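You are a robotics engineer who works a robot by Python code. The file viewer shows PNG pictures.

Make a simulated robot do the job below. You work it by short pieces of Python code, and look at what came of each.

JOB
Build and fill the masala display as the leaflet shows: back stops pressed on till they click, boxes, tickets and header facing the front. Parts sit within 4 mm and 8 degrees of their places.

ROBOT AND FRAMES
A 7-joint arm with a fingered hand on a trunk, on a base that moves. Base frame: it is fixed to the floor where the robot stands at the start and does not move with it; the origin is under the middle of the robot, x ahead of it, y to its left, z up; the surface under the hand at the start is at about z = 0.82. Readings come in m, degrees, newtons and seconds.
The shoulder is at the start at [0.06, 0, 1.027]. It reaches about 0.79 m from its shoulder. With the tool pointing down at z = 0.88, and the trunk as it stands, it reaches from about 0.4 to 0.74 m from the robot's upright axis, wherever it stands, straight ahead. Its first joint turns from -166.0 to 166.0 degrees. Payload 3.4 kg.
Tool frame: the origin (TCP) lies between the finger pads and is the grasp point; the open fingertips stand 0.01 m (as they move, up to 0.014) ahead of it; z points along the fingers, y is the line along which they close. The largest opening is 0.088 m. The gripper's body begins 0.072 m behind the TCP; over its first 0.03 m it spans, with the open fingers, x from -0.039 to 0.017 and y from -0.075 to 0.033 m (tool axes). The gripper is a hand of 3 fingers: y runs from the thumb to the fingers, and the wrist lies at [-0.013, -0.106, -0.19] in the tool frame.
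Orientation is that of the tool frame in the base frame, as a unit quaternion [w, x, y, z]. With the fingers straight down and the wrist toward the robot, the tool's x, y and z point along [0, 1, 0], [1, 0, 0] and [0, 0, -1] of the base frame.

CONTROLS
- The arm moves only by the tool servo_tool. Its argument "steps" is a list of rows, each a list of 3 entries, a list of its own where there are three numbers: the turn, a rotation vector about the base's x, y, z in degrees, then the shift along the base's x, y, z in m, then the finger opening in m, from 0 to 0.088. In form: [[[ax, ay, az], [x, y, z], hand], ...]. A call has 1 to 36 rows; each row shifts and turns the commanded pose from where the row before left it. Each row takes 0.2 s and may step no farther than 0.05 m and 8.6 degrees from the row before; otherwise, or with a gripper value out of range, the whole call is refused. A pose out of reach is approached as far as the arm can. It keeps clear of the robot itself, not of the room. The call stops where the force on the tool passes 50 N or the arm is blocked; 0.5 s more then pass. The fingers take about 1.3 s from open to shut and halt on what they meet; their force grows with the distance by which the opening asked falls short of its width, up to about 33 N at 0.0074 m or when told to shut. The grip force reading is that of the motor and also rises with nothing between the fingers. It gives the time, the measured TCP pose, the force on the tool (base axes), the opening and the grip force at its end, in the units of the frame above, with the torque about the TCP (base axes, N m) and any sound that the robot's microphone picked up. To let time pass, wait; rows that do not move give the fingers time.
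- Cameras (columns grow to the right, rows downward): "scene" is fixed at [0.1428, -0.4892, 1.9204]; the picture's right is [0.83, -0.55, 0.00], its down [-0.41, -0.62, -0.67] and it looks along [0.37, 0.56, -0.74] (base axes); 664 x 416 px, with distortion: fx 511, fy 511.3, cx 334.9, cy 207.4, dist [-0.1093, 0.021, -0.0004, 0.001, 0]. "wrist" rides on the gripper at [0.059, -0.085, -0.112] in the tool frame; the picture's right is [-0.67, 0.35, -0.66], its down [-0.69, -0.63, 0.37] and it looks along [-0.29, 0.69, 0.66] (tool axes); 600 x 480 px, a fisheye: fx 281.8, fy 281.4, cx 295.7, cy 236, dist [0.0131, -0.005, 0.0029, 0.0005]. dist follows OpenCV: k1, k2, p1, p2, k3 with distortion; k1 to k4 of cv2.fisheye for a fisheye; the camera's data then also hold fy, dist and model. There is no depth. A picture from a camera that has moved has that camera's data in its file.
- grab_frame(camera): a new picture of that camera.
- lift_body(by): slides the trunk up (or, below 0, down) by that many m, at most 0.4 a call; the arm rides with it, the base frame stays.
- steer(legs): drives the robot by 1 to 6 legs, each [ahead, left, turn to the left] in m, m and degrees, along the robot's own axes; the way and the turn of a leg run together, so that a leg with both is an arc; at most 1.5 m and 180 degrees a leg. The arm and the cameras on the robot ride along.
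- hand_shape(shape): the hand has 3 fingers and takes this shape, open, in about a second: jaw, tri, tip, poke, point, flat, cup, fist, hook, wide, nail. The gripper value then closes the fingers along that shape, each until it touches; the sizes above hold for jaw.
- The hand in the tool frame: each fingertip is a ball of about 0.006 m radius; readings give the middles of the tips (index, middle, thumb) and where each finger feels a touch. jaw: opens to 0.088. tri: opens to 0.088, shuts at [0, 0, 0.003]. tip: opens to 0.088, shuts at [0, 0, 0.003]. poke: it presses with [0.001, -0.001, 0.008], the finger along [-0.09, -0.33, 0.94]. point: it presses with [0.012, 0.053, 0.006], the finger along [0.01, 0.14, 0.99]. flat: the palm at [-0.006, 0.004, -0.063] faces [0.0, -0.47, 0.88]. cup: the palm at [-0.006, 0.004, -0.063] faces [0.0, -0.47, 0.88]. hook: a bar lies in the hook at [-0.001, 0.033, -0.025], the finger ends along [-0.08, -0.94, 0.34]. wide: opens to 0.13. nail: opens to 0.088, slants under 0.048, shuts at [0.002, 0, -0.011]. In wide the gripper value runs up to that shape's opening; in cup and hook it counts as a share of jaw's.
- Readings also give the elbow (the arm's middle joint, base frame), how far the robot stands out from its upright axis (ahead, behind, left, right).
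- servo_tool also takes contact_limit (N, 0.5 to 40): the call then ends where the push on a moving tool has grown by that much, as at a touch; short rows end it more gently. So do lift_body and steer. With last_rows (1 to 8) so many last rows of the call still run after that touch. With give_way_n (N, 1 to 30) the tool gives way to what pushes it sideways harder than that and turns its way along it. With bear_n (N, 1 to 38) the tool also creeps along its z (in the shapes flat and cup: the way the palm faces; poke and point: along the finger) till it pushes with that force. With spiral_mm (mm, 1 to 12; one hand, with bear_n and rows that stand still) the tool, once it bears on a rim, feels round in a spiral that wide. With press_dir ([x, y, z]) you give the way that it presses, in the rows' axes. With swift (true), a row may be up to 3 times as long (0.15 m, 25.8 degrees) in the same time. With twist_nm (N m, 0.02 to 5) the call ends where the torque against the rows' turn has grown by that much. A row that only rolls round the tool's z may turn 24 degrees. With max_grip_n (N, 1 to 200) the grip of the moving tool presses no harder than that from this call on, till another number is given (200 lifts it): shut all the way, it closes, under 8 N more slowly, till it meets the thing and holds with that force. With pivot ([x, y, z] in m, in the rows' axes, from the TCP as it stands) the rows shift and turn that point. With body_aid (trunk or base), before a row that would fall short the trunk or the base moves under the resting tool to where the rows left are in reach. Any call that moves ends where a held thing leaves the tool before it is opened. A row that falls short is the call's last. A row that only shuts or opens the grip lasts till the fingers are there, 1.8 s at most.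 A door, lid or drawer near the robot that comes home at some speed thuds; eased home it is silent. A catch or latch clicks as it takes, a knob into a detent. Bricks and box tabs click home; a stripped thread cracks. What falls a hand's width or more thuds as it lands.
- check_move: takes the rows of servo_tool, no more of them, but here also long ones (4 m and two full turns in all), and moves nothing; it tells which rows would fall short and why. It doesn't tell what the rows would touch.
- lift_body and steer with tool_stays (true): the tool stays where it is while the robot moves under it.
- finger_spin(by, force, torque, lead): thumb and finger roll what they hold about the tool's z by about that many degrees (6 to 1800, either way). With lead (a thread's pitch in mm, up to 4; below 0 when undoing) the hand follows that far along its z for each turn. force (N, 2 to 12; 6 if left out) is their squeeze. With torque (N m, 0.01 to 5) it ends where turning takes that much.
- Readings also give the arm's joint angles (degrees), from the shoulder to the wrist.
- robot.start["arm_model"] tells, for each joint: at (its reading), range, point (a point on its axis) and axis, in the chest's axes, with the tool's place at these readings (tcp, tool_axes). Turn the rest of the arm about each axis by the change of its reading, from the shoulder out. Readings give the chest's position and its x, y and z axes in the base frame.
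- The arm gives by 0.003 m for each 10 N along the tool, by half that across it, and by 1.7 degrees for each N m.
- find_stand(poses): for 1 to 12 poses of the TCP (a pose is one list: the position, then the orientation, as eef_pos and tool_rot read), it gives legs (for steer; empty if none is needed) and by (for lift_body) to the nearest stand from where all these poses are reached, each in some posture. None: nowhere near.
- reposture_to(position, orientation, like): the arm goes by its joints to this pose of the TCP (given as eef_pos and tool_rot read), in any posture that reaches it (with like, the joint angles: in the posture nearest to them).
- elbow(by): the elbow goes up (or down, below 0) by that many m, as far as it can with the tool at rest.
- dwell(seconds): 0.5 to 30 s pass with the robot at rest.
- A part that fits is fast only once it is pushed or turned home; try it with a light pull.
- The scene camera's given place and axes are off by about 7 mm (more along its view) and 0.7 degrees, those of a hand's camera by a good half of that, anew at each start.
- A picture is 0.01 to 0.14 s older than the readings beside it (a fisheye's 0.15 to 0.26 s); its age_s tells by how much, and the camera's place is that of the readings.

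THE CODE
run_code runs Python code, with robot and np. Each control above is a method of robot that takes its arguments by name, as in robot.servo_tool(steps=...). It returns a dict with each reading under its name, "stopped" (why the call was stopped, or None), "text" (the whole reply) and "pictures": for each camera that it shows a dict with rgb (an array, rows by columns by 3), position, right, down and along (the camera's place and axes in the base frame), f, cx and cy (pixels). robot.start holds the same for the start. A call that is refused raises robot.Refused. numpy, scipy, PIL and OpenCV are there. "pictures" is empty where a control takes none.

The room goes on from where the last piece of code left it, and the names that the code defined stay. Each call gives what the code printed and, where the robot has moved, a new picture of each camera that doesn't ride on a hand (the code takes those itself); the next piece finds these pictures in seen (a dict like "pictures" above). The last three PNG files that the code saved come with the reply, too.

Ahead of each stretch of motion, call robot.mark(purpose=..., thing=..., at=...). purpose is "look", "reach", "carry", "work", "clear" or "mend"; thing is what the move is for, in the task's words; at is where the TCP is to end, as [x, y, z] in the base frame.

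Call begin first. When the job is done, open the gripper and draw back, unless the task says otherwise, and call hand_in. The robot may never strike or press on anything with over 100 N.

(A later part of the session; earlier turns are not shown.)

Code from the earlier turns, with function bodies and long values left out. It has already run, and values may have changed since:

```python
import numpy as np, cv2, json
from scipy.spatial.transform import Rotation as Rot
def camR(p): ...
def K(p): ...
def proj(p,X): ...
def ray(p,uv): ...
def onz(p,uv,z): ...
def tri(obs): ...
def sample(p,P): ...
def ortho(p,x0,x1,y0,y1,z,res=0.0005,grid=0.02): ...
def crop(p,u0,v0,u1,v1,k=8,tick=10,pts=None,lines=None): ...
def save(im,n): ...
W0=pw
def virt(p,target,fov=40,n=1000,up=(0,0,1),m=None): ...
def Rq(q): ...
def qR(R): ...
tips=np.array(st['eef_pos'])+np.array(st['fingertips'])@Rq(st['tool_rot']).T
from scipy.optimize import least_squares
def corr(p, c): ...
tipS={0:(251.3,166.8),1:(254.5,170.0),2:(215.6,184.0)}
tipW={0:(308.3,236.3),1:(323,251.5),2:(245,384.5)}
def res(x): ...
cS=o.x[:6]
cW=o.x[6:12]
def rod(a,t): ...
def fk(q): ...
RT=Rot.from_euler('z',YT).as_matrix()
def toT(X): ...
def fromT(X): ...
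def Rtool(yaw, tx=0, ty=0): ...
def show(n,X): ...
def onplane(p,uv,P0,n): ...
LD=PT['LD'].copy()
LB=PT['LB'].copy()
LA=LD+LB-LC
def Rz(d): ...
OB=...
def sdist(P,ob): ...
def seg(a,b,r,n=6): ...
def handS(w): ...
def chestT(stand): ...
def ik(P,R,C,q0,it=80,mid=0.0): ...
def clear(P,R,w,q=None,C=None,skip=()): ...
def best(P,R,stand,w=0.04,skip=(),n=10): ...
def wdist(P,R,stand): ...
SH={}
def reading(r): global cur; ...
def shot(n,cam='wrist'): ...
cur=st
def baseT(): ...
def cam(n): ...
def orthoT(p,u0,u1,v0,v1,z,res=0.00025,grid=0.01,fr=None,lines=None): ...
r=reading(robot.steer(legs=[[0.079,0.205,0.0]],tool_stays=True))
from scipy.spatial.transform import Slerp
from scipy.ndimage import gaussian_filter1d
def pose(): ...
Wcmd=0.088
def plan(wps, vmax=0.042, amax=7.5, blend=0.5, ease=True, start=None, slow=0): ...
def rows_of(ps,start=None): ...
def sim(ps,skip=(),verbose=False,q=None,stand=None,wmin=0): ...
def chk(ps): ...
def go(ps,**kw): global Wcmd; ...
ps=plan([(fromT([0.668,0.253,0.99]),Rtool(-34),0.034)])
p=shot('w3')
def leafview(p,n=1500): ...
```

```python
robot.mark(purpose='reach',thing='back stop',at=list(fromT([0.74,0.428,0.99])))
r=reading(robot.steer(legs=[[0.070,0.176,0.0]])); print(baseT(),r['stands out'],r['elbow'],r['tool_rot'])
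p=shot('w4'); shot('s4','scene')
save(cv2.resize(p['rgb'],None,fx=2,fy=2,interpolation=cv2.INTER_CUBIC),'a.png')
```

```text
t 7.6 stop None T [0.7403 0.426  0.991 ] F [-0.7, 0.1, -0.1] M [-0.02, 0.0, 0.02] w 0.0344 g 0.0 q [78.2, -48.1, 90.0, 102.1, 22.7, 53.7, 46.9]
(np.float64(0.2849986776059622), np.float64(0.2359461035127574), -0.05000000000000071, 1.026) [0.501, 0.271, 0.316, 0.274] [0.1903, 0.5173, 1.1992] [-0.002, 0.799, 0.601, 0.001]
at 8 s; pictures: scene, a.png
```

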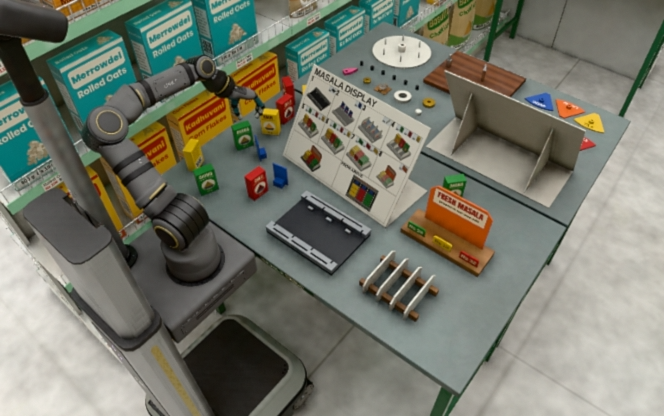

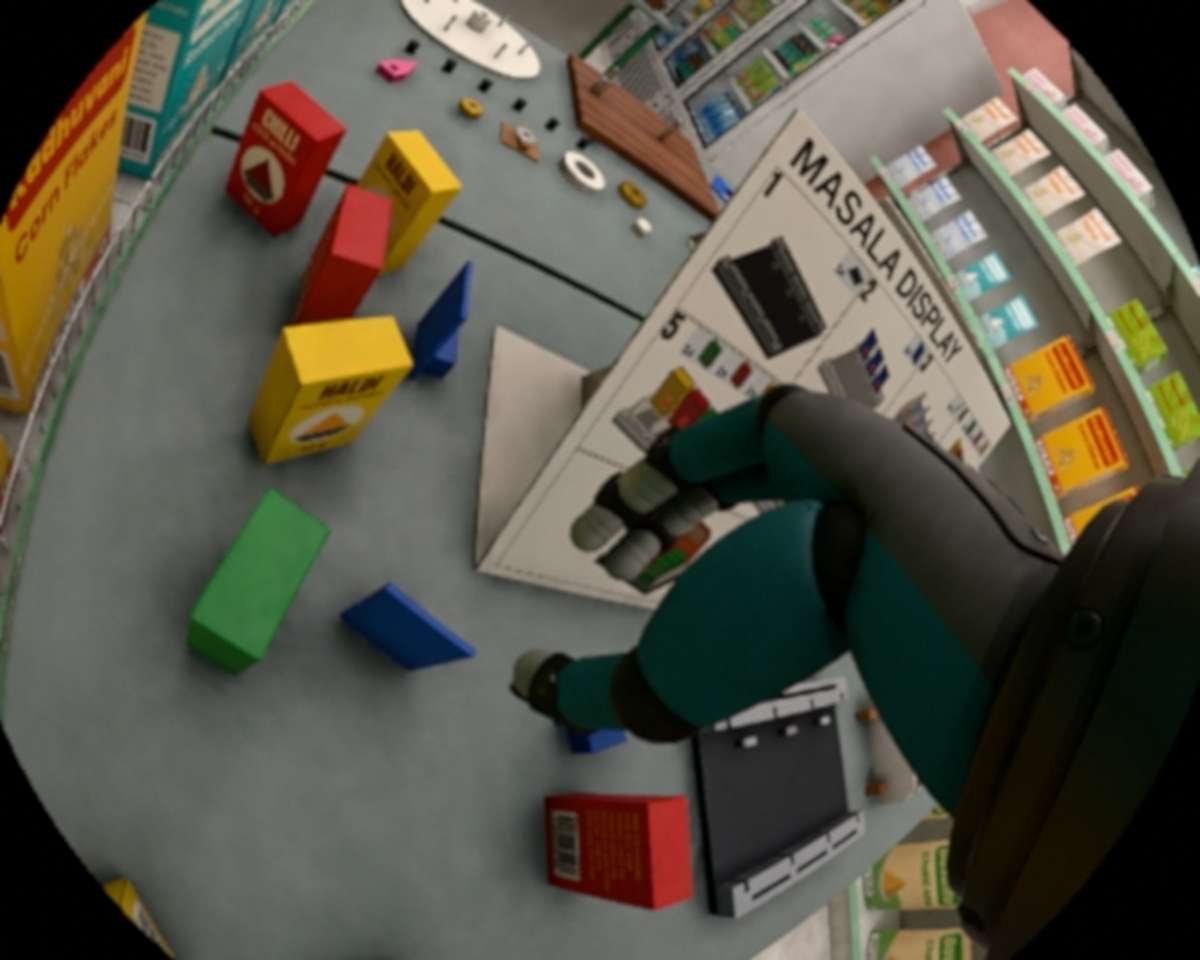

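```python
from scipy.ndimage import map_coordinates
EDG=[]
for ax in range(3):
    o=[a for a in range(3) if a!=ax]
    for s1 in (-1,1):
        for s2 in (-1,1): EDG.append((ax,o[0],s1,o[1],s2))
# hand mask in the wrist picture
HM=np.zeros((480,600),np.uint8)
cv2.fillPoly(HM,[np.array([(600,232),(555,245),(528,268),(470,218),(420,192),(388,188),(330,212),(322,232),(352,262),(315,305),(302,325),(302,365),(335,376),(420,335),(440,380),(470,410),(470,480),(600,480)])],1)
yy,xx=np.mgrid[:480,:600]; HM[np.hypot(xx-296,yy-236)>312]=1
def handmask(p):
    m=HM.copy(); r=p['r']; P=np.array(r['eef_pos']); R=Rq(r['tool_rot']); q=corr(p,cW); T=np.array(r['fingertips'])
    for t,b,rad in ((T[0],(0.005,0.5*T[0][1]+0.022,-0.027),0.0095),(T[1],(-0.009,0.5*T[1][1]+0.022,-0.027),0.0095),(T[2],(0,-0.034,-0.04),0.0095)):
        for x in np.linspace(t,b,8):
            X=P+R@x; c=proj(q,X); cv2.circle(m,(int(c[0]),int(c[1])),int(rad/np.linalg.norm(X-q['position'])*282*1.05+2),1,-1)
    return m
def prep(n):
    p=SH[n]
    if 'lin' not in p:
        p['lin']=cv2.GaussianBlur((p['rgb']/255.).astype(np.float32)**1.0,(0,0),0.5)
        p['mask']=handmask(p) if p['model']=='fisheye' else np.zeros(p['rgb'].shape[:2],np.uint8)
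    return p
def occluded(X,c,boxes,eps=0.0007):
    D=c-X; occ=np.zeros(len(X),bool)
    for b in boxes:
        cc,R,h=b[:3]; o=(X-cc)@R; d=D@R; d=np.where(np.abs(d)<1e-12,1e-12,d); hh=np.maximum(h-eps,1e-4)
        t1=(-hh-o)/d; t2=(hh-o)/d; tn=np.minimum(t1,t2).max(1); tf=np.maximum(t1,t2).min(1); occ|=(tf>tn)&(tf>0)&(tn<1)
    return occ
def samples(q,G,keys,step=2.5):
    # G: name -> list of (c,R,h,kind); kind 's' solid, 'p' painted (top edges only), 'o' only hides
    sol=[b for n in G for b in G[n] if b[3] in 'so']; out=[]
    for n in keys:
        for bi,b in enumerate(G[n]):
            c,R,h,kind=b[:4]
            if kind=='o': continue
            cl=(q['position']-c)@R; others=[x for x in G[n] if x is not b and x[3]=='s']
            for ax,a1,s1,a2,s2 in EDG:
                if kind=='p':
                    if ax==2 or s2!=1: continue
                elif not (cl[a1]*s1>h[a1] or cl[a2]*s2>h[a2]): continue
                e=np.zeros((2,3)); e[:,ax]=(-1,1); e[:,a1]=s1; e[:,a2]=s2
                uv=proj(q,c+(e*h)@R.T); L=np.linalg.norm(uv[1]-uv[0])
                if L<5: continue
                k=int(max(2,(L-4)/step)); t=np.linspace(2/L,1-2/L,k); S=e[0]+t[:,None]*(e[1]-e[0]); X=c+(S*h)@R.T
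                ok=~occluded(X,q['position'],sol)
                uv=proj(q,X); H,W=q['mask'].shape
                ok&=(uv[:,0]>6)&(uv[:,0]<W-7)&(uv[:,1]>6)&(uv[:,1]<H-7)&((X-q['position'])@q['along']>0)
                ok[ok]=q['mask'][np.round(uv[ok,1]).astype(int),np.round(uv[ok,0]).astype(int)]==0
                if not ok.any(): continue
                tg=proj(q,X+R[:,ax]*1e-4)-uv; tg/=np.linalg.norm(tg,axis=1,keepdims=True)
                out.append([n,bi,S[ok],uv[ok],np.c_[-tg[ok,1],tg[ok,0]],(ax,a1,s1,a2,s2)])
    return out
def measure(q,sm,rad,gmin=0.02):
    res=[]; d=np.arange(-rad-1,rad+1.01,0.25)
    if not sm: return res
    allu=np.concatenate([s[3] for s in sm]); alln=np.concatenate([s[4] for s in sm]); allid=np.concatenate([np.full(len(s[3]),i) for i,s in enumerate(sm)])
    for i,(n,bi,S,uv,nr,e) in enumerate(sm):
        pos=uv[:,None,:]+nr[:,None,:]*d[None,:,None]
        I=np.stack([map_coordinates(q['lin'][...,k],[pos[...,1],pos[...,0]],order=1) for k in range(3)],-1)
        g=np.linalg.norm(I[:,4:]-I[:,:-4],axis=-1); dd=d[2:-2]
        gw=g*np.exp(-0.5*(dd/(rad*0.9))**2); pk=np.zeros_like(g,bool); pk[:,1:-1]=(g[:,1:-1]>=g[:,:-2])&(g[:,1:-1]>g[:,2:])
        j=np.argmax(gw*pk,1); ii=np.arange(len(j)); ok=pk[ii,j]&(g[ii,j]>gmin)&(j>1)&(j<len(dd)-2)
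        j=np.clip(j,2,len(dd)-3); a,b,c=g[ii,j-2],g[ii,j],g[ii,j+2]; off=dd[j]+0.5*0.5*(a-c)/np.minimum(a-2*b+c,-1e-6)
        wt=np.minimum(b/0.08,1.0)
        # edges that lie within 2 px of a parallel one are unsure
        D=np.linalg.norm(uv[:,None]-allu[None],axis=-1); par=np.abs(nr@alln.T)>0.95
        near=((D<2.4)&par&(allid[None]!=i)).any(1); wt=wt*np.where(near,0.35,1)
        if ok.any(): res.append((n,bi,S[ok],(uv+nr*off[:,None])[ok],nr[ok],wt[ok]))
    return res
PAR=dict(tz=0.82,bt=0.026,bw=0.056,bh=0.083,sw=0.046,stt=0.004,sh=0.070,fw=0.027,fd=0.020,fh=0.019,
         Tu=0.6305,Tv=0.075,Ta=0.,Td=0.171,Tw=0.230,Trail=0.026,Th=0.027,Tf=0.008,pitch=0.0665,tku=0.0762,hdu=0.0765,stu=0.046,sth=0.0215,stw=0.017,std=0.008)
for n,(u,v,a) in dict(G1=(0.554,0.436,68),Y1=(0.598,0.546,118),R1=(0.636,0.311,86),G2=(0.755,0.492,66),Y2=(0.861,0.472,29),R2=(0.938,0.480,92),R3=(1.018,0.536,-28),Y3=(1.020,0.453,-45),S1=(0.712,0.288,191),S2=(0.750,0.420,-34),S3=(0.941,0.408,-92)).items():
    PAR[n+'u'],PAR[n+'v'],PAR[n+'a']=u,v,np.radians(a)
for i in range(6): PAR['cW%d'%i]=cW[i]; PAR['cS%d'%i]=cS[i]
def Rzr(a): c,s=np.cos(a),np.sin(a); return np.array([[c,-s,0],[s,c,0],[0,0,1.]])
def bx(o,R,c,sz,kind='s'): return (o+R@np.array(c),R,np.array(sz)/2,kind)
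def stopG(P,o,R): return [bx(o,R,(0,0,P['sh']/2),(P['stt'],P['sw'],P['sh'])),bx(o,R,(P['stt']/2+P['fd']/2,0,P['fh']/2),(P['fd'],P['fw'],P['fh']))]
def boxG(P,o,R): return [bx(o,R,(0,0,P['bh']/2),(P['bt'],P['bw'],P['bh']))]
def trayF(P): return fromT([P['Tu'],P['Tv'],P['tz']]),RT@Rzr(P['Ta'])
def trayG(P):
    o,R=trayF(P); a=P['Td']/2-P['Trail']/2
    g=[bx(o,R,(0,0,P['Tf']/2),(P['Td'],P['Tw'],P['Tf']),'o')]+[bx(o,R,(s*a,0,P['Th']/2),(P['Trail'],P['Tw'],P['Th']),'o') for s in (-1,1)]
    g+=[bx(o,R,(s*a,0,P['Th']-0.0001),(P['Trail'],P['Tw'],0.0002),'p') for s in (-1,1)]
    for k in (-1,0,1):
        g+=[bx(o,R,(-P['tku'],k*P['pitch'],P['Th']-0.0001),(0.0042,0.0545,0.0002),'p'),bx(o,R,(P['stu'],k*P['pitch'],P['sth']-0.0001),(P['std'],P['stw'],0.0002),'p')]
    g+=[bx(o,R,(P['hdu'],0,P['Th']-0.0001),(0.0045,0.181,0.0002),'p')]
    for k in (-1.5,-.5,.5,1.5):
        for s in (-1,1): g+=[bx(o,R,(s*(P['Td']/2-P['Trail']+0.0045),k*P['pitch'],P['Th']-0.0001),(0.009,0.0046,0.0002),'p')]
    return g
LOOSE=['G1','Y1','R1','G2','Y2','R2','R3','Y3','S1','S2','S3']
def looseF(P,n): return fromT([P[n+'u'],P[n+'v'],P['tz']+P.get(n+'z',0)]),RT@Rzr(P[n+'a'])
EXTRA={}
def geom(P,keys=None):
    G={}
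    for n in keys or (['tray','leaf']+LOOSE+list(EXTRA)):
        if n in EXTRA: G[n]=EXTRA[n](P)
        elif n=='tray': G[n]=trayG(P)
        elif n=='leaf': G[n]=[OB['leaf']+('o',)]
        else: G[n]=(stopG if n[0]=='S' else boxG)(P,*looseF(P,n))
    return G
def camP(P,n):
    p=prep(n); k='cW' if p['model']=='fisheye' else 'cS'
    R=camR(p); U,_,Vt=np.linalg.svd(R); R=U@Vt; c=np.array([P[k+str(i)] for i in range(6)])
    R2=R@Rot.from_rotvec(c[:3]).as_matrix(); pos=p['position']+R@c[3:]
    if n+'_0' in P:
        d=np.array([P[n+'_%d'%i] for i in range(6)]); dR=Rot.from_rotvec(d[:3]).as_matrix(); t=np.array(p['r']['eef_pos']); R2=dR@R2; pos=t+dR@(pos-t)+d[3:]
    q=dict(p); q['position']=pos; q['right'],q['down'],q['along']=R2.T; return q
def fit(views,free,prior=None,rads=(4,2.5,1.5,1.5),perview=False,extra=None,quiet=False,sig=0.35):
    # views: name -> list of things seen
    prior=dict(prior or {}); free=list(free)
    if perview:
        for n in views:
            if SH[n]['model']=='fisheye':
                for i in range(6): k=n+'_%d'%i; PAR.setdefault(k,0.); free.append(k); prior[k]=(0,np.radians(0.12) if i<3 else 0.0005)
    keys=sorted({k for v in views.values() for k in v})
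    for rad in rads:
        G=geom(PAR); ms={}
        for n,ks in views.items():
            q=camP(PAR,n); m=measure(q,samples(q,G,ks),rad)
            if m: ms[n]=(m,np.concatenate([a[3] for a in m]),np.concatenate([a[4] for a in m]),np.concatenate([a[5] for a in m]))
        def rs(x,split=False):
            P=dict(PAR); P.update(zip(free,x)); G=geom(P,keys); out=[]
            for n,(m,uv,nr,wt) in ms.items():
                X=np.concatenate([G[a[0]][a[1]][0]+(a[2]*G[a[0]][a[1]][2])@G[a[0]][a[1]][1].T for a in m])
                e=((proj(camP(P,n),X)-uv)*nr).sum(1)
                if split: out.append((n,len(e),round(float(np.median(np.abs(e))),2)))
                else: z=e/sig; out.append(0.5*wt*np.sign(z)*np.sqrt(2*np.log1p(z*z/2)))
            if split: return out
            out.append(np.array([(P[k]-m)/s for k,(m,s) in prior.items()]))
            if extra: out.append(extra(P))
            return np.concatenate(out)
        o=least_squares(rs,[PAR[k] for k in free],x_scale=0.001,diff_step=None,max_nfev=12); PAR.update(zip(free,o.x))
    if not quiet: print(rs(o.x,True))
    try: return dict(zip(free,np.sqrt(np.diag(np.linalg.inv(o.jac.T@o.jac)))))
    except Exception: return {}
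def overlay(n,keys,box=None,k=4,pad=12):
    q=camP(PAR,n); sm=samples(q,geom(PAR),keys,1.5); U=np.concatenate([s[3] for s in sm])
    if box is None: box=(int(U[:,0].min())-pad,int(U[:,1].min())-pad,int(U[:,0].max())+pad,int(U[:,1].max())+pad); k=int(max(2,min(12,1100/max(box[2]-box[0],box[3]-box[1]))))
    im=crop(q,*box,k,20)
    for u in U: cv2.circle(im,(int(round((u[0]-box[0])*k)),int(round((u[1]-box[1])*k))),1,(0,255,255),-1)
    return im
def pp(keys,sd=None): print('  '.join('%s=%.2f%s'%(k,(np.degrees(PAR[k]) if isang(k) else PAR[k]*1000),'' if not sd or k not in sd else '(%.2f)'%(np.degrees(sd[k]) if isang(k) else sd[k]*1000)) for k in keys))
def isang(k): return k.endswith('a') or k[-2:] in ('W0','W1','W2','S0','S1','S2','_0','_1','_2')
def tipres(P):
    out=[]
    a=camP(P,'s0'); out.append((proj(a,tips)-np.array(list(tipS.values()))).ravel()/1.0)
    b=corr(W0,np.array([P['cW%d'%i] for i in range(6)])); out.append((proj(b,tips)-np.array(list(tipW.values()))).ravel()/1.5)
    return np.concatenate(out)
import time; t0=time.time()
VW={n:['tray']+LOOSE for n in ('w0','w1','w2','w3','w4','s4')}
free=[n+k for n in LOOSE for k in 'uva']+['Tu','Tv','Ta','tz','bt','bw','bh','sw','sh','fw','fd','fh','Td','Tw','Th','Trail','pitch','tku','hdu','stu','sth','stw','std']+['cW%d'%i for i in range(6)]+['cS%d'%i for i in range(6)]
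pri={k:(PAR[k],0.1 if isang(k) else 0.005) for k in free}
sd=fit(VW,free,pri,perview=True,extra=tipres); print(time.time()-t0)
pp(free,sd); pp([k for k in PAR if '_' in k])
save(overlay('w4',['tray']+LOOSE),'a.png'); save(overlay('w3',['tray']+LOOSE),'b.png'); save(overlay('s4',['tray']+LOOSE),'c.png')
```

```text
[('w0', 819, 0.23), ('w1', 876, 0.21), ('w2', 872, 0.22), ('w3', 874, 0.18), ('w4', 935, 0.25), ('s4', 498, 0.18)]
54.30043411254883
G1u=554.72(0.58)  G1v=437.63(0.59)  G1a=68.60(0.29)  Y1u=599.67(0.68)  Y1v=547.30(0.67)  Y1a=114.48(0.24)  R1u=635.81(0.50)  R1v=310.75(0.55)  R1a=86.82(0.21)  G2u=758.31(0.66)  G2v=494.58(0.68)  G2a=65.90(0.26)  Y2u=861.40(0.74)  Y2v=473.40(0.78)  Y2a=29.28(0.27)  R2u=940.61(0.87)  R2v=480.57(0.88)  R2a=92.75(0.30)  R3u=1020.47(1.06)  R3v=538.91(1.04)  R3a=-33.15(0.68)  Y3u=1023.85(1.00)  Y3v=454.51(0.99)  Y3a=-46.99(0.40)  S1u=711.64(0.54)  S1v=288.59(0.60)  S1a=190.11(0.34)  S2u=751.66(0.60)  S2v=421.88(0.64)  S2a=-32.83(0.28)  S3u=941.22(0.84)  S3v=408.33(0.86)  S3a=-92.05(0.36)  Tu=630.58(0.67)  Tv=75.80(0.76)  Ta=0.10(0.12)  tz=820.66(0.93)  bt=27.52(0.08)  bw=55.28(0.13)  bh=83.82(0.21)  sw=45.73(0.25)  sh=68.92(0.29)  fw=29.89(0.28)  fd=19.81(0.14)  fh=18.63(0.29)  Td=170.69(0.35)  Tw=230.87(0.74)  Th=27.10(0.36)  Trail=25.80(0.12)  pitch=65.91(0.29)  tku=76.07(0.17)  hdu=76.19(0.20)  stu=45.28(0.48)  sth=21.93(0.94)  stw=17.00(5.00)  std=7.87(0.42)  cW0=0.43(0.09)  cW1=-0.15(0.07)  cW2=0.33(0.09)  cW3=0.16(0.50)  cW4=-4.02(0.56)  cW5=2.59(0.92)  cS0=-1.12(0.10)  cS1=-0.34(0.12)  cS2=-0.01(0.12)  cS3=-1.01(3.15)  cS4=-0.44(2.50)  cS5=4.93(2.91)
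w0_0=-0.00  w0_1=0.10  w0_2=0.00  w0_3=0.00  w0_4=-0.51  w0_5=-0.70  w1_0=-0.06  w1_1=-0.10  w1_2=-0.02  w1_3=-1.06  w1_4=-0.37  w1_5=0.70  w2_0=-0.05  w2_1=-0.11  w2_2=-0.04  w2_3=0.04  w2_4=0.82  w2_5=0.15  w3_0=0.12  w3_1=0.00  w3_2=-0.04  w3_3=-0.03  w3_4=0.97  w3_5=0.10  w4_0=0.06  w4_1=-0.01  w4_2=0.10  w4_3=0.79  w4_4=-1.13  w4_5=-0.26
at 8 s; pictures: a.png, b.png, c.png
```

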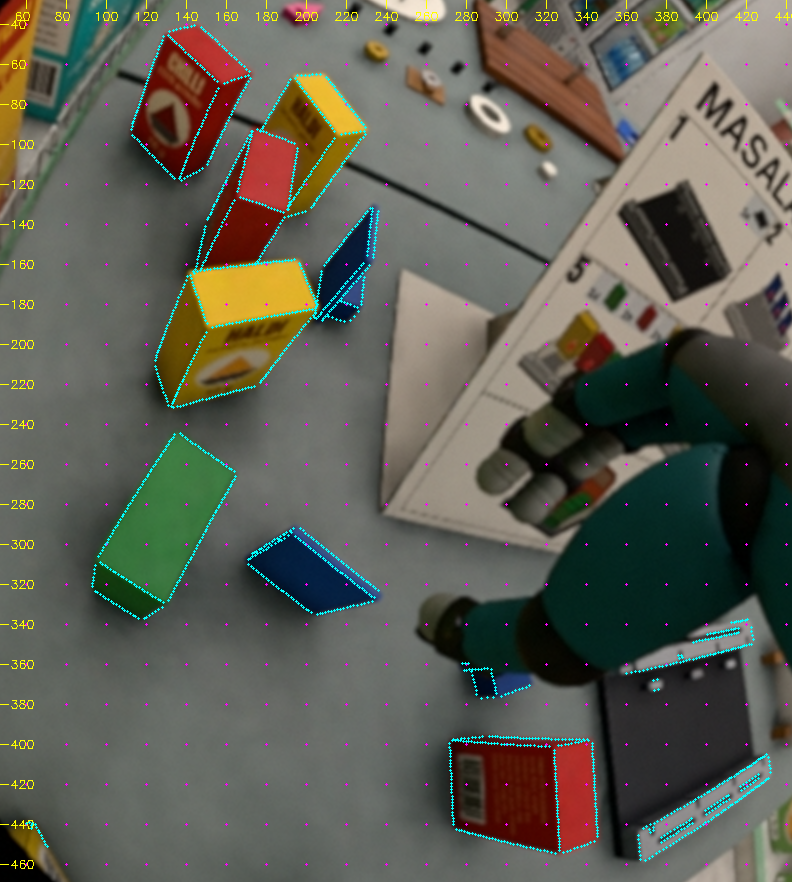

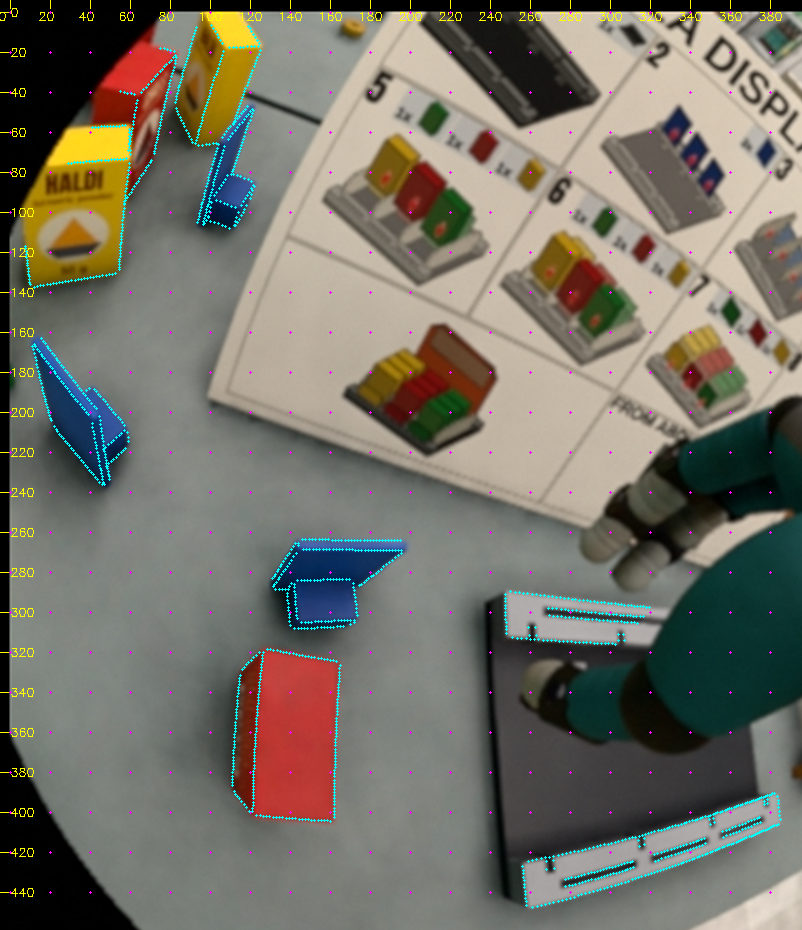

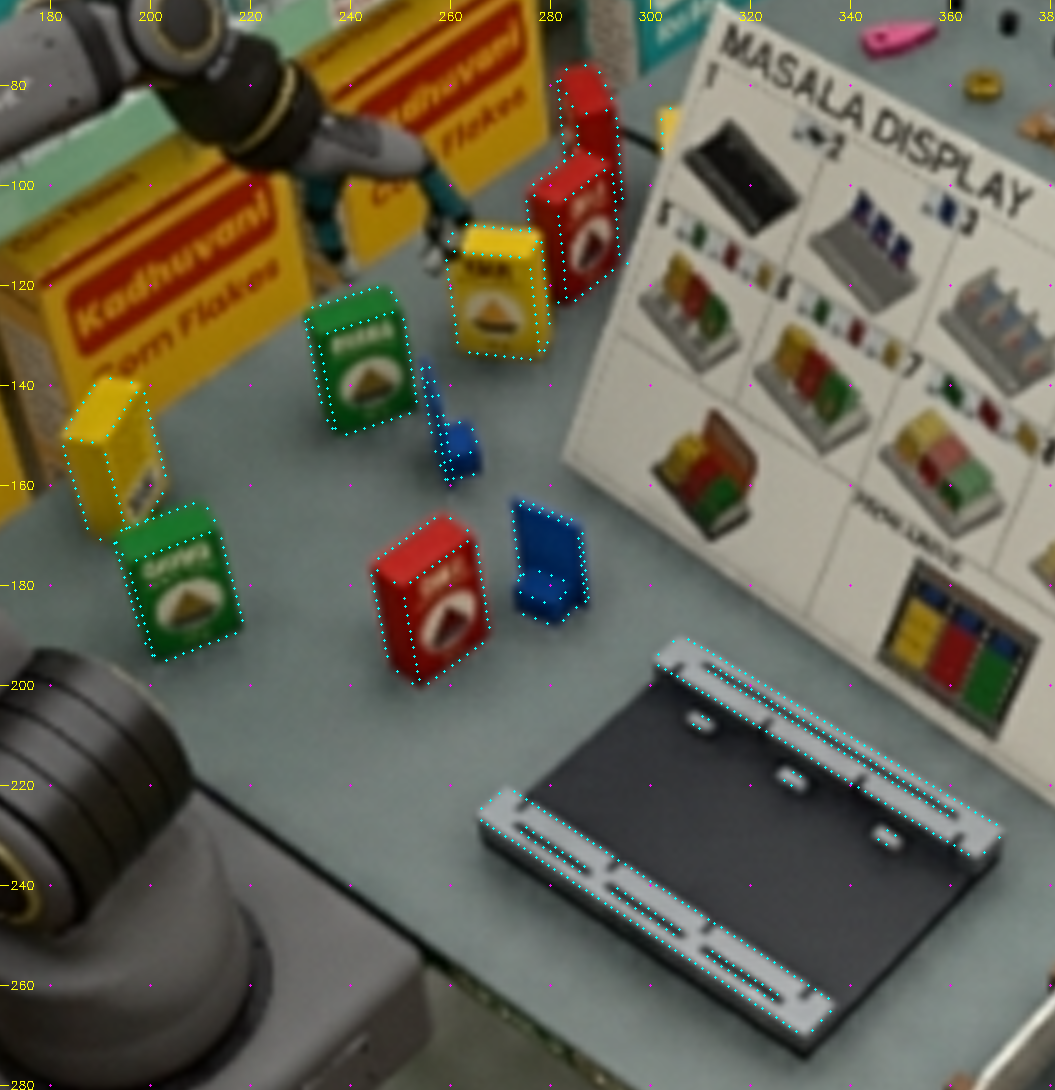

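```python
def truepose(n):
    r=SH[n]['r']; P=np.array(r['eef_pos'],float); R=Rq(r['tool_rot'])
    if n+'_0' in PAR:
        d=np.array([PAR[n+'_%d'%i] for i in range(6)]); return P+d[3:],Rot.from_rotvec(d[:3]).as_matrix()@R
    return P,R
EST=[None,None]
def pose():
    if EST[0] is cur: return EST[1]
    return np.array(cur['eef_pos'],float),Rq(cur['tool_rot'])
def trust(n): EST[0]=SH[n]['r']; EST[1]=truepose(n)
def syncOB():
    for n in list(OB):
        if n[0] in 'GYRS' and n not in LOOSE: del OB[n]
    for n in LOOSE: OB[n]=geom(PAR,[n])[n][0][:3]
syncOB(); trust('w4')
o,R=looseF(PAR,'S2'); Rg=Rtool(np.degrees(PAR['S2a'])); Pg=o+[0,0,0.0308]
ps=plan([(Pg+[0,0,0.06],Rg,0.028),(Pg,Rg,0.018)],vmax=0.035,slow=1)
sim(ps,skip=('S2',)); chk(ps)
robot.mark(purpose='reach',thing='back stop',at=list(Pg))
go(ps,); p=shot('w5')
fit({'w5':['R1','S1','G2','Y2','S2','tray','S3','Y3','R2']},[],perview=True); pp(['w5_%d'%i for i in range(6)])
P,R=truepose('w5'); print('TCP in stop frame',(P-o)@looseF(PAR,'S2')[1]*1000, cur['fingertips'])
save(overlay('w5',['R1','S1','G2','Y2','S2','tray','S3','Y3','R2'],(0,0,600,480),2),'a.png')
```

```text
sim rows 6 err 0.0002 q [ 87. -57. 108. 109.  32.  35.  49.] clear [(0.021, 'table'), (0.038, 'G2'), (0.052, 'leaf'), (0.096, 'Y2')]
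check: every row is in reach
fingertips at the last pose, as now bent (base frame): [[0.609, 0.631, 0.847], [0.606, 0.617, 0.847], [0.563, 0.638, 0.848]]
t 9.4 stop None T [0.7502 0.4243 0.8512] F [-0.6, 0.3, 0.5] M [-0.01, 0.01, 0.0] w 0.0172 g 0.1 q [87.7, -57.4, 108.5, 108.5, 32.2, 35.0, 48.4]
    joints allow a turn about the tool's z of: [130.0, -40.0]
   off aim mm [-1.5  2.4 -0.3] deg [ 0.04 -0.11 -0.04]
[('w5', 859, 0.32)]
w5_0=0.04  w5_1=0.03  w5_2=0.03  w5_3=0.16  w5_4=0.28  w5_5=-0.15
TCP in stop frame [-2.4911  1.5341 30.3871] [[0.0052, 0.0143, 0.003], [-0.0087, 0.0147, 0.0034], [0.0001, -0.0142, 0.0021]]
at 9 s; pictures: scene, a.png
```

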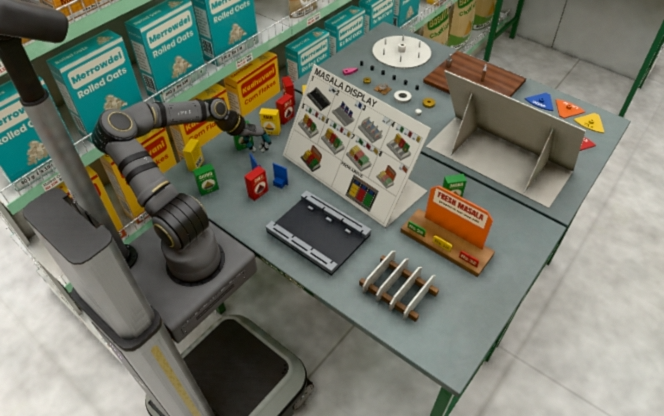

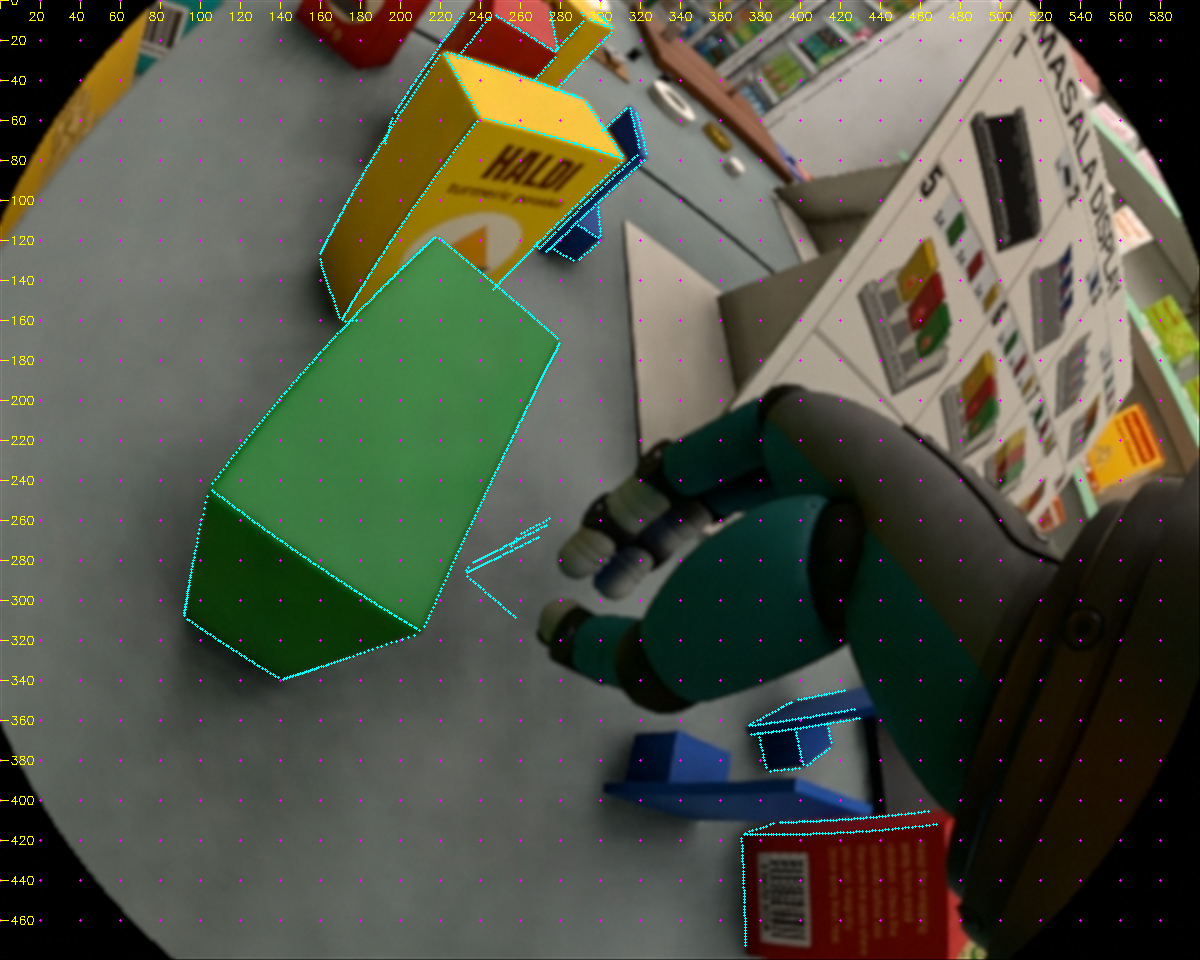

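```python
print(cur['text'])
p=shot('w5b'); shot('s5','scene')
save(crop(cam('s5'),215,85,305,205,10),'a.png')
save(crop(cam('w5b'),250,180,480,440,5),'b.png')
q=camP(PAR,'w5')
for n,uv,z in [('bottom left corner',(302,394.5),0.8207),('top left',(398,390),0.8896),('top right',(435,403),0.8896)]: show(n,onz(q,uv,z))
```

```text
time_s: 9.4
eef_pos: [0.5851, 0.6328, 0.8512]
tool_rot: [0.0, 0.794, 0.608, 0.001]
contact_force: [-0.6, 0.3, 0.5]
moment: [-0.01, 0.01, 0.0]
width: 0.0172
grasp_force: 0.1
shape: jaw
fingertips: [[0.0052, 0.0143, 0.003], [-0.0087, 0.0147, 0.0034], [0.0001, -0.0142, 0.0021]]
joint angles: [87.7, -57.4, 108.5, 108.5, 32.2, 35.0, 48.4]
elbow: [0.2057, 0.55, 1.159]
joints allow a turn about the tool's z of: [130.0, -40.0]
trunk travel left (down, up): [-0.5, 0.09]
robot x, y, heading: [0.1995, 0.3114, 17.7]
stands out: [0.508, 0.271, 0.314, 0.274]
chest position: [0.1964, 0.3116, 1.026]
chest axes: [[0.9531, 0.3027, 0.0005], [-0.3027, 0.9531, -0.0012], [-0.0008, 0.001, 1.0]]
bottom left corner [0.5423 0.5876 0.8207] T [0.6956 0.3943 0.8207]
top left [0.5437 0.5878 0.8896] T [0.697  0.394  0.8896]
top right [0.5402 0.541  0.8896] T [0.6795 0.3506 0.8896]
at 9 s; pictures: a.png, b.png
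```

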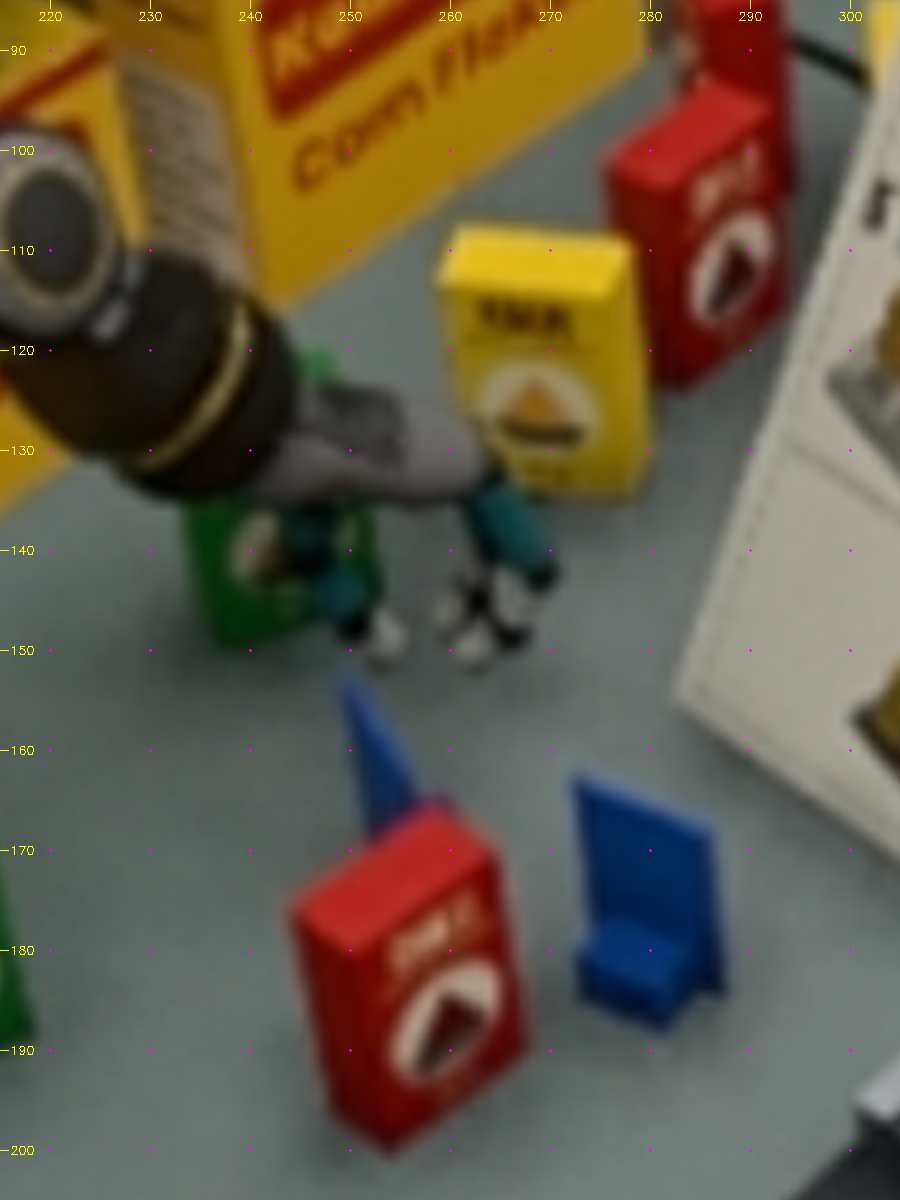

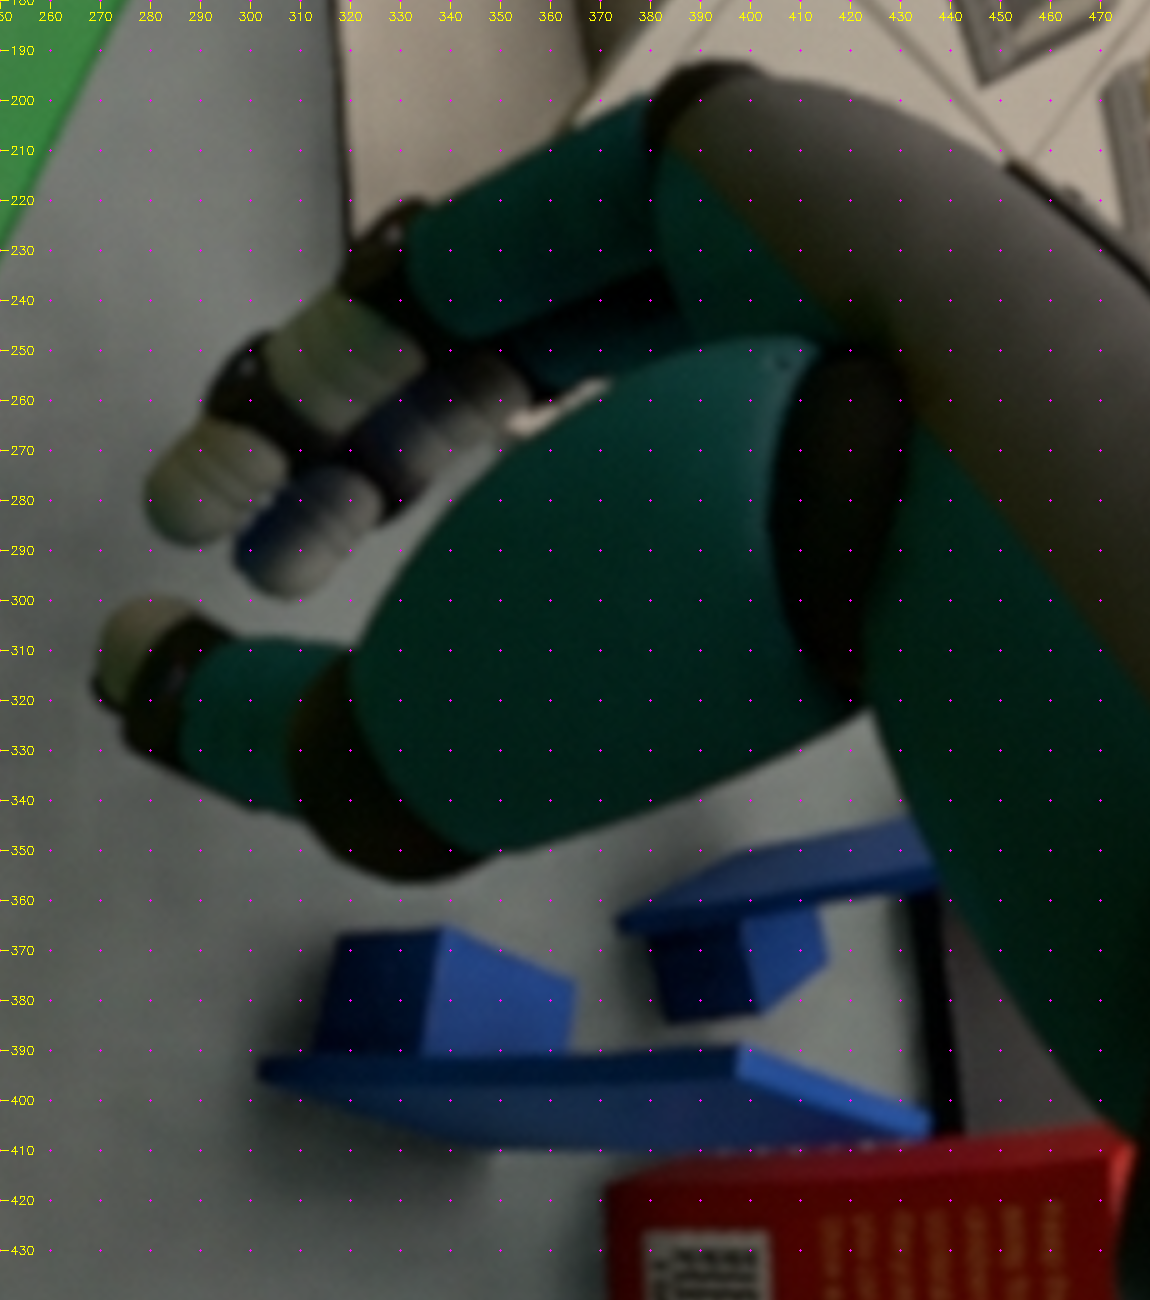

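```python
PAR['S2u'],PAR['S2v'],PAR['S2a']=0.6885,0.3722,np.radians(-22)
fr=['S2u','S2v','S2a']
sd=fit({'w5':['S2','R1','S1','G2','Y2','S3']},fr,{k:(PAR[k],0.1 if isang(k) else 0.005) for k in fr},perview=True); pp(fr,sd)
sd=fit({'w5':['R1','S1','G2','Y2']},[n+k for n in ('R1','S1','G2','Y2') for k in 'uva'][:0],perview=True); pp(['w5_%d'%i for i in range(6)])
syncOB(); trust('w5')
o,R=looseF(PAR,'S2'); Rg=Rtool(np.degrees(PAR['S2a'])); P0,R0=pose()
ps=plan([(P0+[0,0,0.062],R0,0.03),(o+[0,0,0.094],Rg,0.04)],vmax=0.03,blend=0.35,slow=1)
sim(ps); chk(ps)
robot.mark(purpose='mend',thing='back stop',at=list(ps[-1][0]))
go(ps); p=shot('w6')
fit({'w6':['R1','S1','G2','Y2','S2','tray','S3','Y3','R2']},[],perview=True); pp(['w6_%d'%i for i in range(6)])
P,R=truepose('w6'); print('TCP in stop frame',(P-o)@looseF(PAR,'S2')[1]*1000, cur['fingertips'])
save(overlay('w6',['R1','S1','G2','Y2','S2','tray','S3','Y3','R2'],(0,0,600,480),2),'a.png')
```

```text
[('w5', 932, 0.34)]
S2u=687.28(0.10)  S2v=372.56(0.26)  S2a=-22.19(0.19)
[('w5', 679, 0.33)]
w5_0=0.06  w5_1=0.13  w5_2=0.04  w5_3=0.20  w5_4=0.29  w5_5=-0.21
sim rows 8 err 0.0 q [ 62. -40.  85. 131.  23.  29.  35.] clear [(0.017, 'S2'), (0.036, 'table'), (0.037, 'G2'), (0.041, 'S1'), (0.047, 'R1')]
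check: every row is in reach
fingertips at the last pose, as now bent (base frame): [[0.556, 0.567, 0.911], [0.556, 0.553, 0.911], [0.527, 0.564, 0.912]]
t 11.3 stop None T [0.69   0.3734 0.914 ] F [0.2, 0.4, -0.2] M [0.01, -0.02, -0.02] w 0.0391 g 0.0 q [64.2, -40.2, 86.8, 130.1, 23.8, 28.4, 35.0]
    out of reach, approached as far as the arm can: row 8 (row 8: the arm would meet the robot's body; short by 0.004 m and 0.0 degrees) | joints allow a turn about the tool's z of: [160.0, 0.0]
   off aim mm [ 2.7  0.9 -0.7] deg [-0.16 -0.2  -0.59]
[('w6', 926, 0.25)]
w6_0=0.22  w6_1=0.08  w6_2=-0.17  w6_3=1.16  w6_4=1.61  w6_5=-0.69
TCP in stop frame [ 3.2084  3.5222 92.6515] [[0.0054, 0.0263, 0.0043], [-0.0091, 0.0266, 0.0031], [-0.0003, -0.0269, 0.0015]]
at 11 s; pictures: scene, a.png
```

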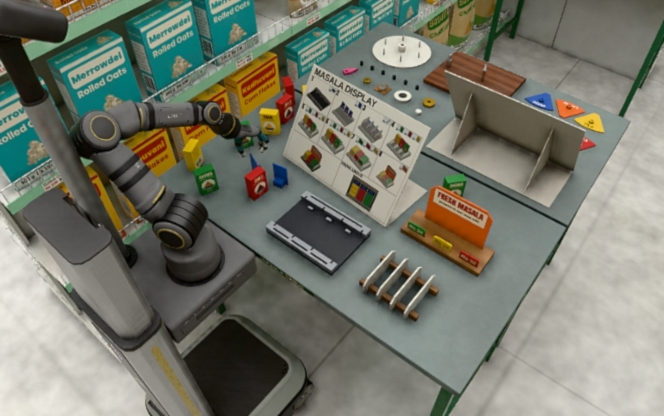

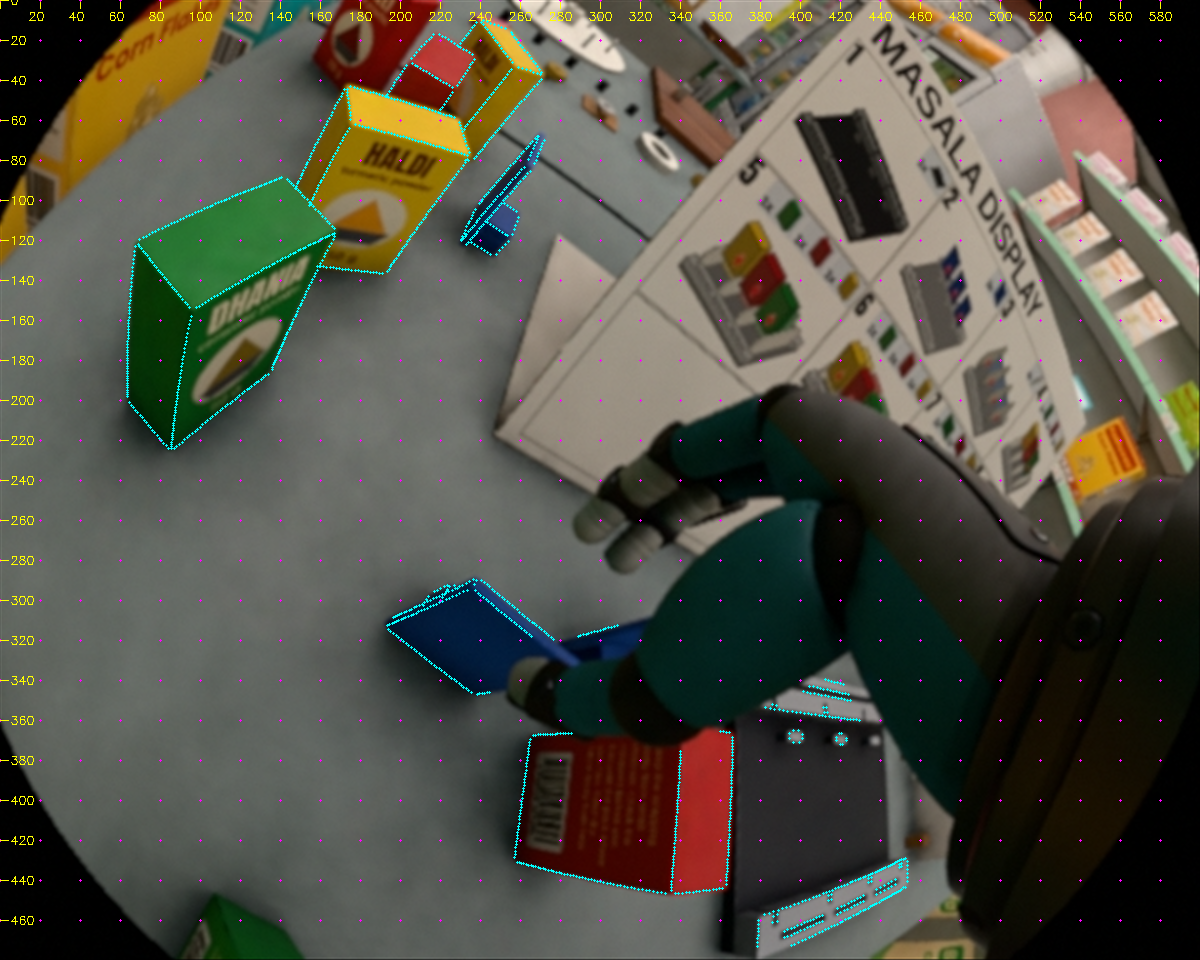

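```python
for z in (0.85,0.87): print('mast',onz(cam('s0'),(93,383),z))
def tipcirc(n,box=(240,215,350,365),k=7):
    p=SH[n]; q=corr(p,np.array([PAR['cW%d'%i] for i in range(6)])); r=p['r']; im=crop(q,*box,k,20)
    for t in r['fingertips']:
        X=np.array(r['eef_pos'])+Rq(r['tool_rot'])@np.array(t); v=X-q['position']; v/=np.linalg.norm(v); a=np.cross(v,[0,0,1]); a/=np.linalg.norm(a); b=np.cross(v,a)
        th=np.linspace(0,2*np.pi,40); U=(proj(q,X+0.006*(np.cos(th)[:,None]*a+np.sin(th)[:,None]*b))-box[:2])*k
        for u in U: cv2.circle(im,(int(u[0]),int(u[1])),1,(0,255,255),-1)
    return im
rest=[n for n in LOOSE if n!='S2']
VW={n:['tray']+rest for n in ('w0','w1','w2','w3','w4','s4')}; VW['w5']=['tray']+LOOSE; VW['w6']=['tray']+LOOSE
free=[n+k for n in LOOSE for k in 'uva']+['Tu','Tv','Ta','tz','bt','bw','bh','sw','sh','stt','fw','fd','fh','Td','Tw','Th','Trail','pitch','tku','hdu','stu','sth','stw','std']+['cW%d'%i for i in range(6)]+['cS%d'%i for i in range(6)]
pri={k:(PAR[k],0.1 if isang(k) else 0.005) for k in free}
sd=fit(VW,free,pri,rads=(2,1.5),perview=True,extra=tipres)
pp(free,sd); pp([k for k in PAR if '_' in k])
save(np.hstack([tipcirc('w5'),tipcirc('w6')]),'a.png')
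o,R=looseF(PAR,'S2'); P,_=truepose('w6'); print('TCP in stop frame',(P-o)@R*1000)
```

```text
mast [-0.0745  0.1605  0.85  ]
mast [-0.0704  0.1484  0.87  ]
[('w0', 779, 0.23), ('w1', 819, 0.21), ('w2', 821, 0.22), ('w3', 770, 0.18), ('w4', 863, 0.24), ('s4', 469, 0.18), ('w5', 1050, 0.24), ('w6', 1003, 0.22)]
G1u=554.71(0.55)  G1v=437.61(0.57)  G1a=68.51(0.27)  Y1u=599.70(0.64)  Y1v=547.09(0.62)  Y1a=114.42(0.24)  R1u=635.61(0.47)  R1v=310.72(0.53)  R1a=86.78(0.18)  G2u=758.04(0.59)  G2v=494.32(0.63)  G2a=65.90(0.12)  Y2u=860.65(0.63)  Y2v=473.03(0.70)  Y2a=29.24(0.16)  R2u=939.53(0.73)  R2v=480.08(0.79)  R2a=92.77(0.22)  R3u=1019.15(0.88)  R3v=538.43(0.92)  R3a=-35.12(0.59)  Y3u=1022.61(0.82)  Y3v=454.25(0.88)  Y3a=-46.70(0.37)  S1u=711.29(0.48)  S1v=288.58(0.56)  S1a=190.05(0.22)  S2u=686.99(0.49)  S2v=372.73(0.57)  S2a=-22.46(0.20)  S3u=940.24(0.69)  S3v=408.16(0.76)  S3a=-92.21(0.24)  Tu=630.26(0.62)  Tv=76.04(0.69)  Ta=0.09(0.11)  tz=820.88(0.86)  bt=27.56(0.05)  bw=55.24(0.10)  bh=83.93(0.16)  sw=46.30(0.28)  sh=69.00(0.21)  stt=3.53(0.07)  fw=29.74(0.25)  fd=19.87(0.12)  fh=18.86(0.17)  Td=170.41(0.31)  Tw=230.65(0.68)  Th=27.23(0.29)  Trail=25.74(0.11)  pitch=65.84(0.27)  tku=75.98(0.15)  hdu=76.11(0.17)  stu=45.37(0.25)  sth=21.57(0.45)  stw=19.70(1.61)  std=7.61(0.35)  cW0=0.35(0.08)  cW1=-0.20(0.06)  cW2=0.36(0.08)  cW3=0.29(0.49)  cW4=-4.38(0.54)  cW5=2.81(0.90)  cS0=-1.13(0.10)  cS1=-0.41(0.12)  cS2=0.03(0.11)  cS3=0.06(3.11)  cS4=-0.49(2.51)  cS5=7.31(2.72)
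w0_0=-0.02  w0_1=0.08  w0_2=0.03  w0_3=-0.08  w0_4=-0.58  w0_5=-0.49  w1_0=-0.09  w1_1=-0.12  w1_2=-0.01  w1_3=-0.99  w1_4=-0.54  w1_5=0.84  w2_0=-0.09  w2_1=-0.13  w2_2=-0.02  w2_3=0.10  w2_4=0.65  w2_5=0.26  w3_0=0.05  w3_1=0.01  w3_2=0.00  w3_3=-0.28  w3_4=0.88  w3_5=0.17  w4_0=0.01  w4_1=-0.04  w4_2=0.12  w4_3=0.49  w4_4=-1.59  w4_5=-0.42  w5_0=0.02  w5_1=0.03  w5_2=0.02  w5_3=-0.21  w5_4=-0.10  w5_5=0.12  w6_0=0.19  w6_1=0.06  w6_2=-0.15  w6_3=0.88  w6_4=1.32  w6_5=-0.50
TCP in stop frame [ 3.2764  3.1765 92.62  ]
at 11 s; pictures: a.png
```

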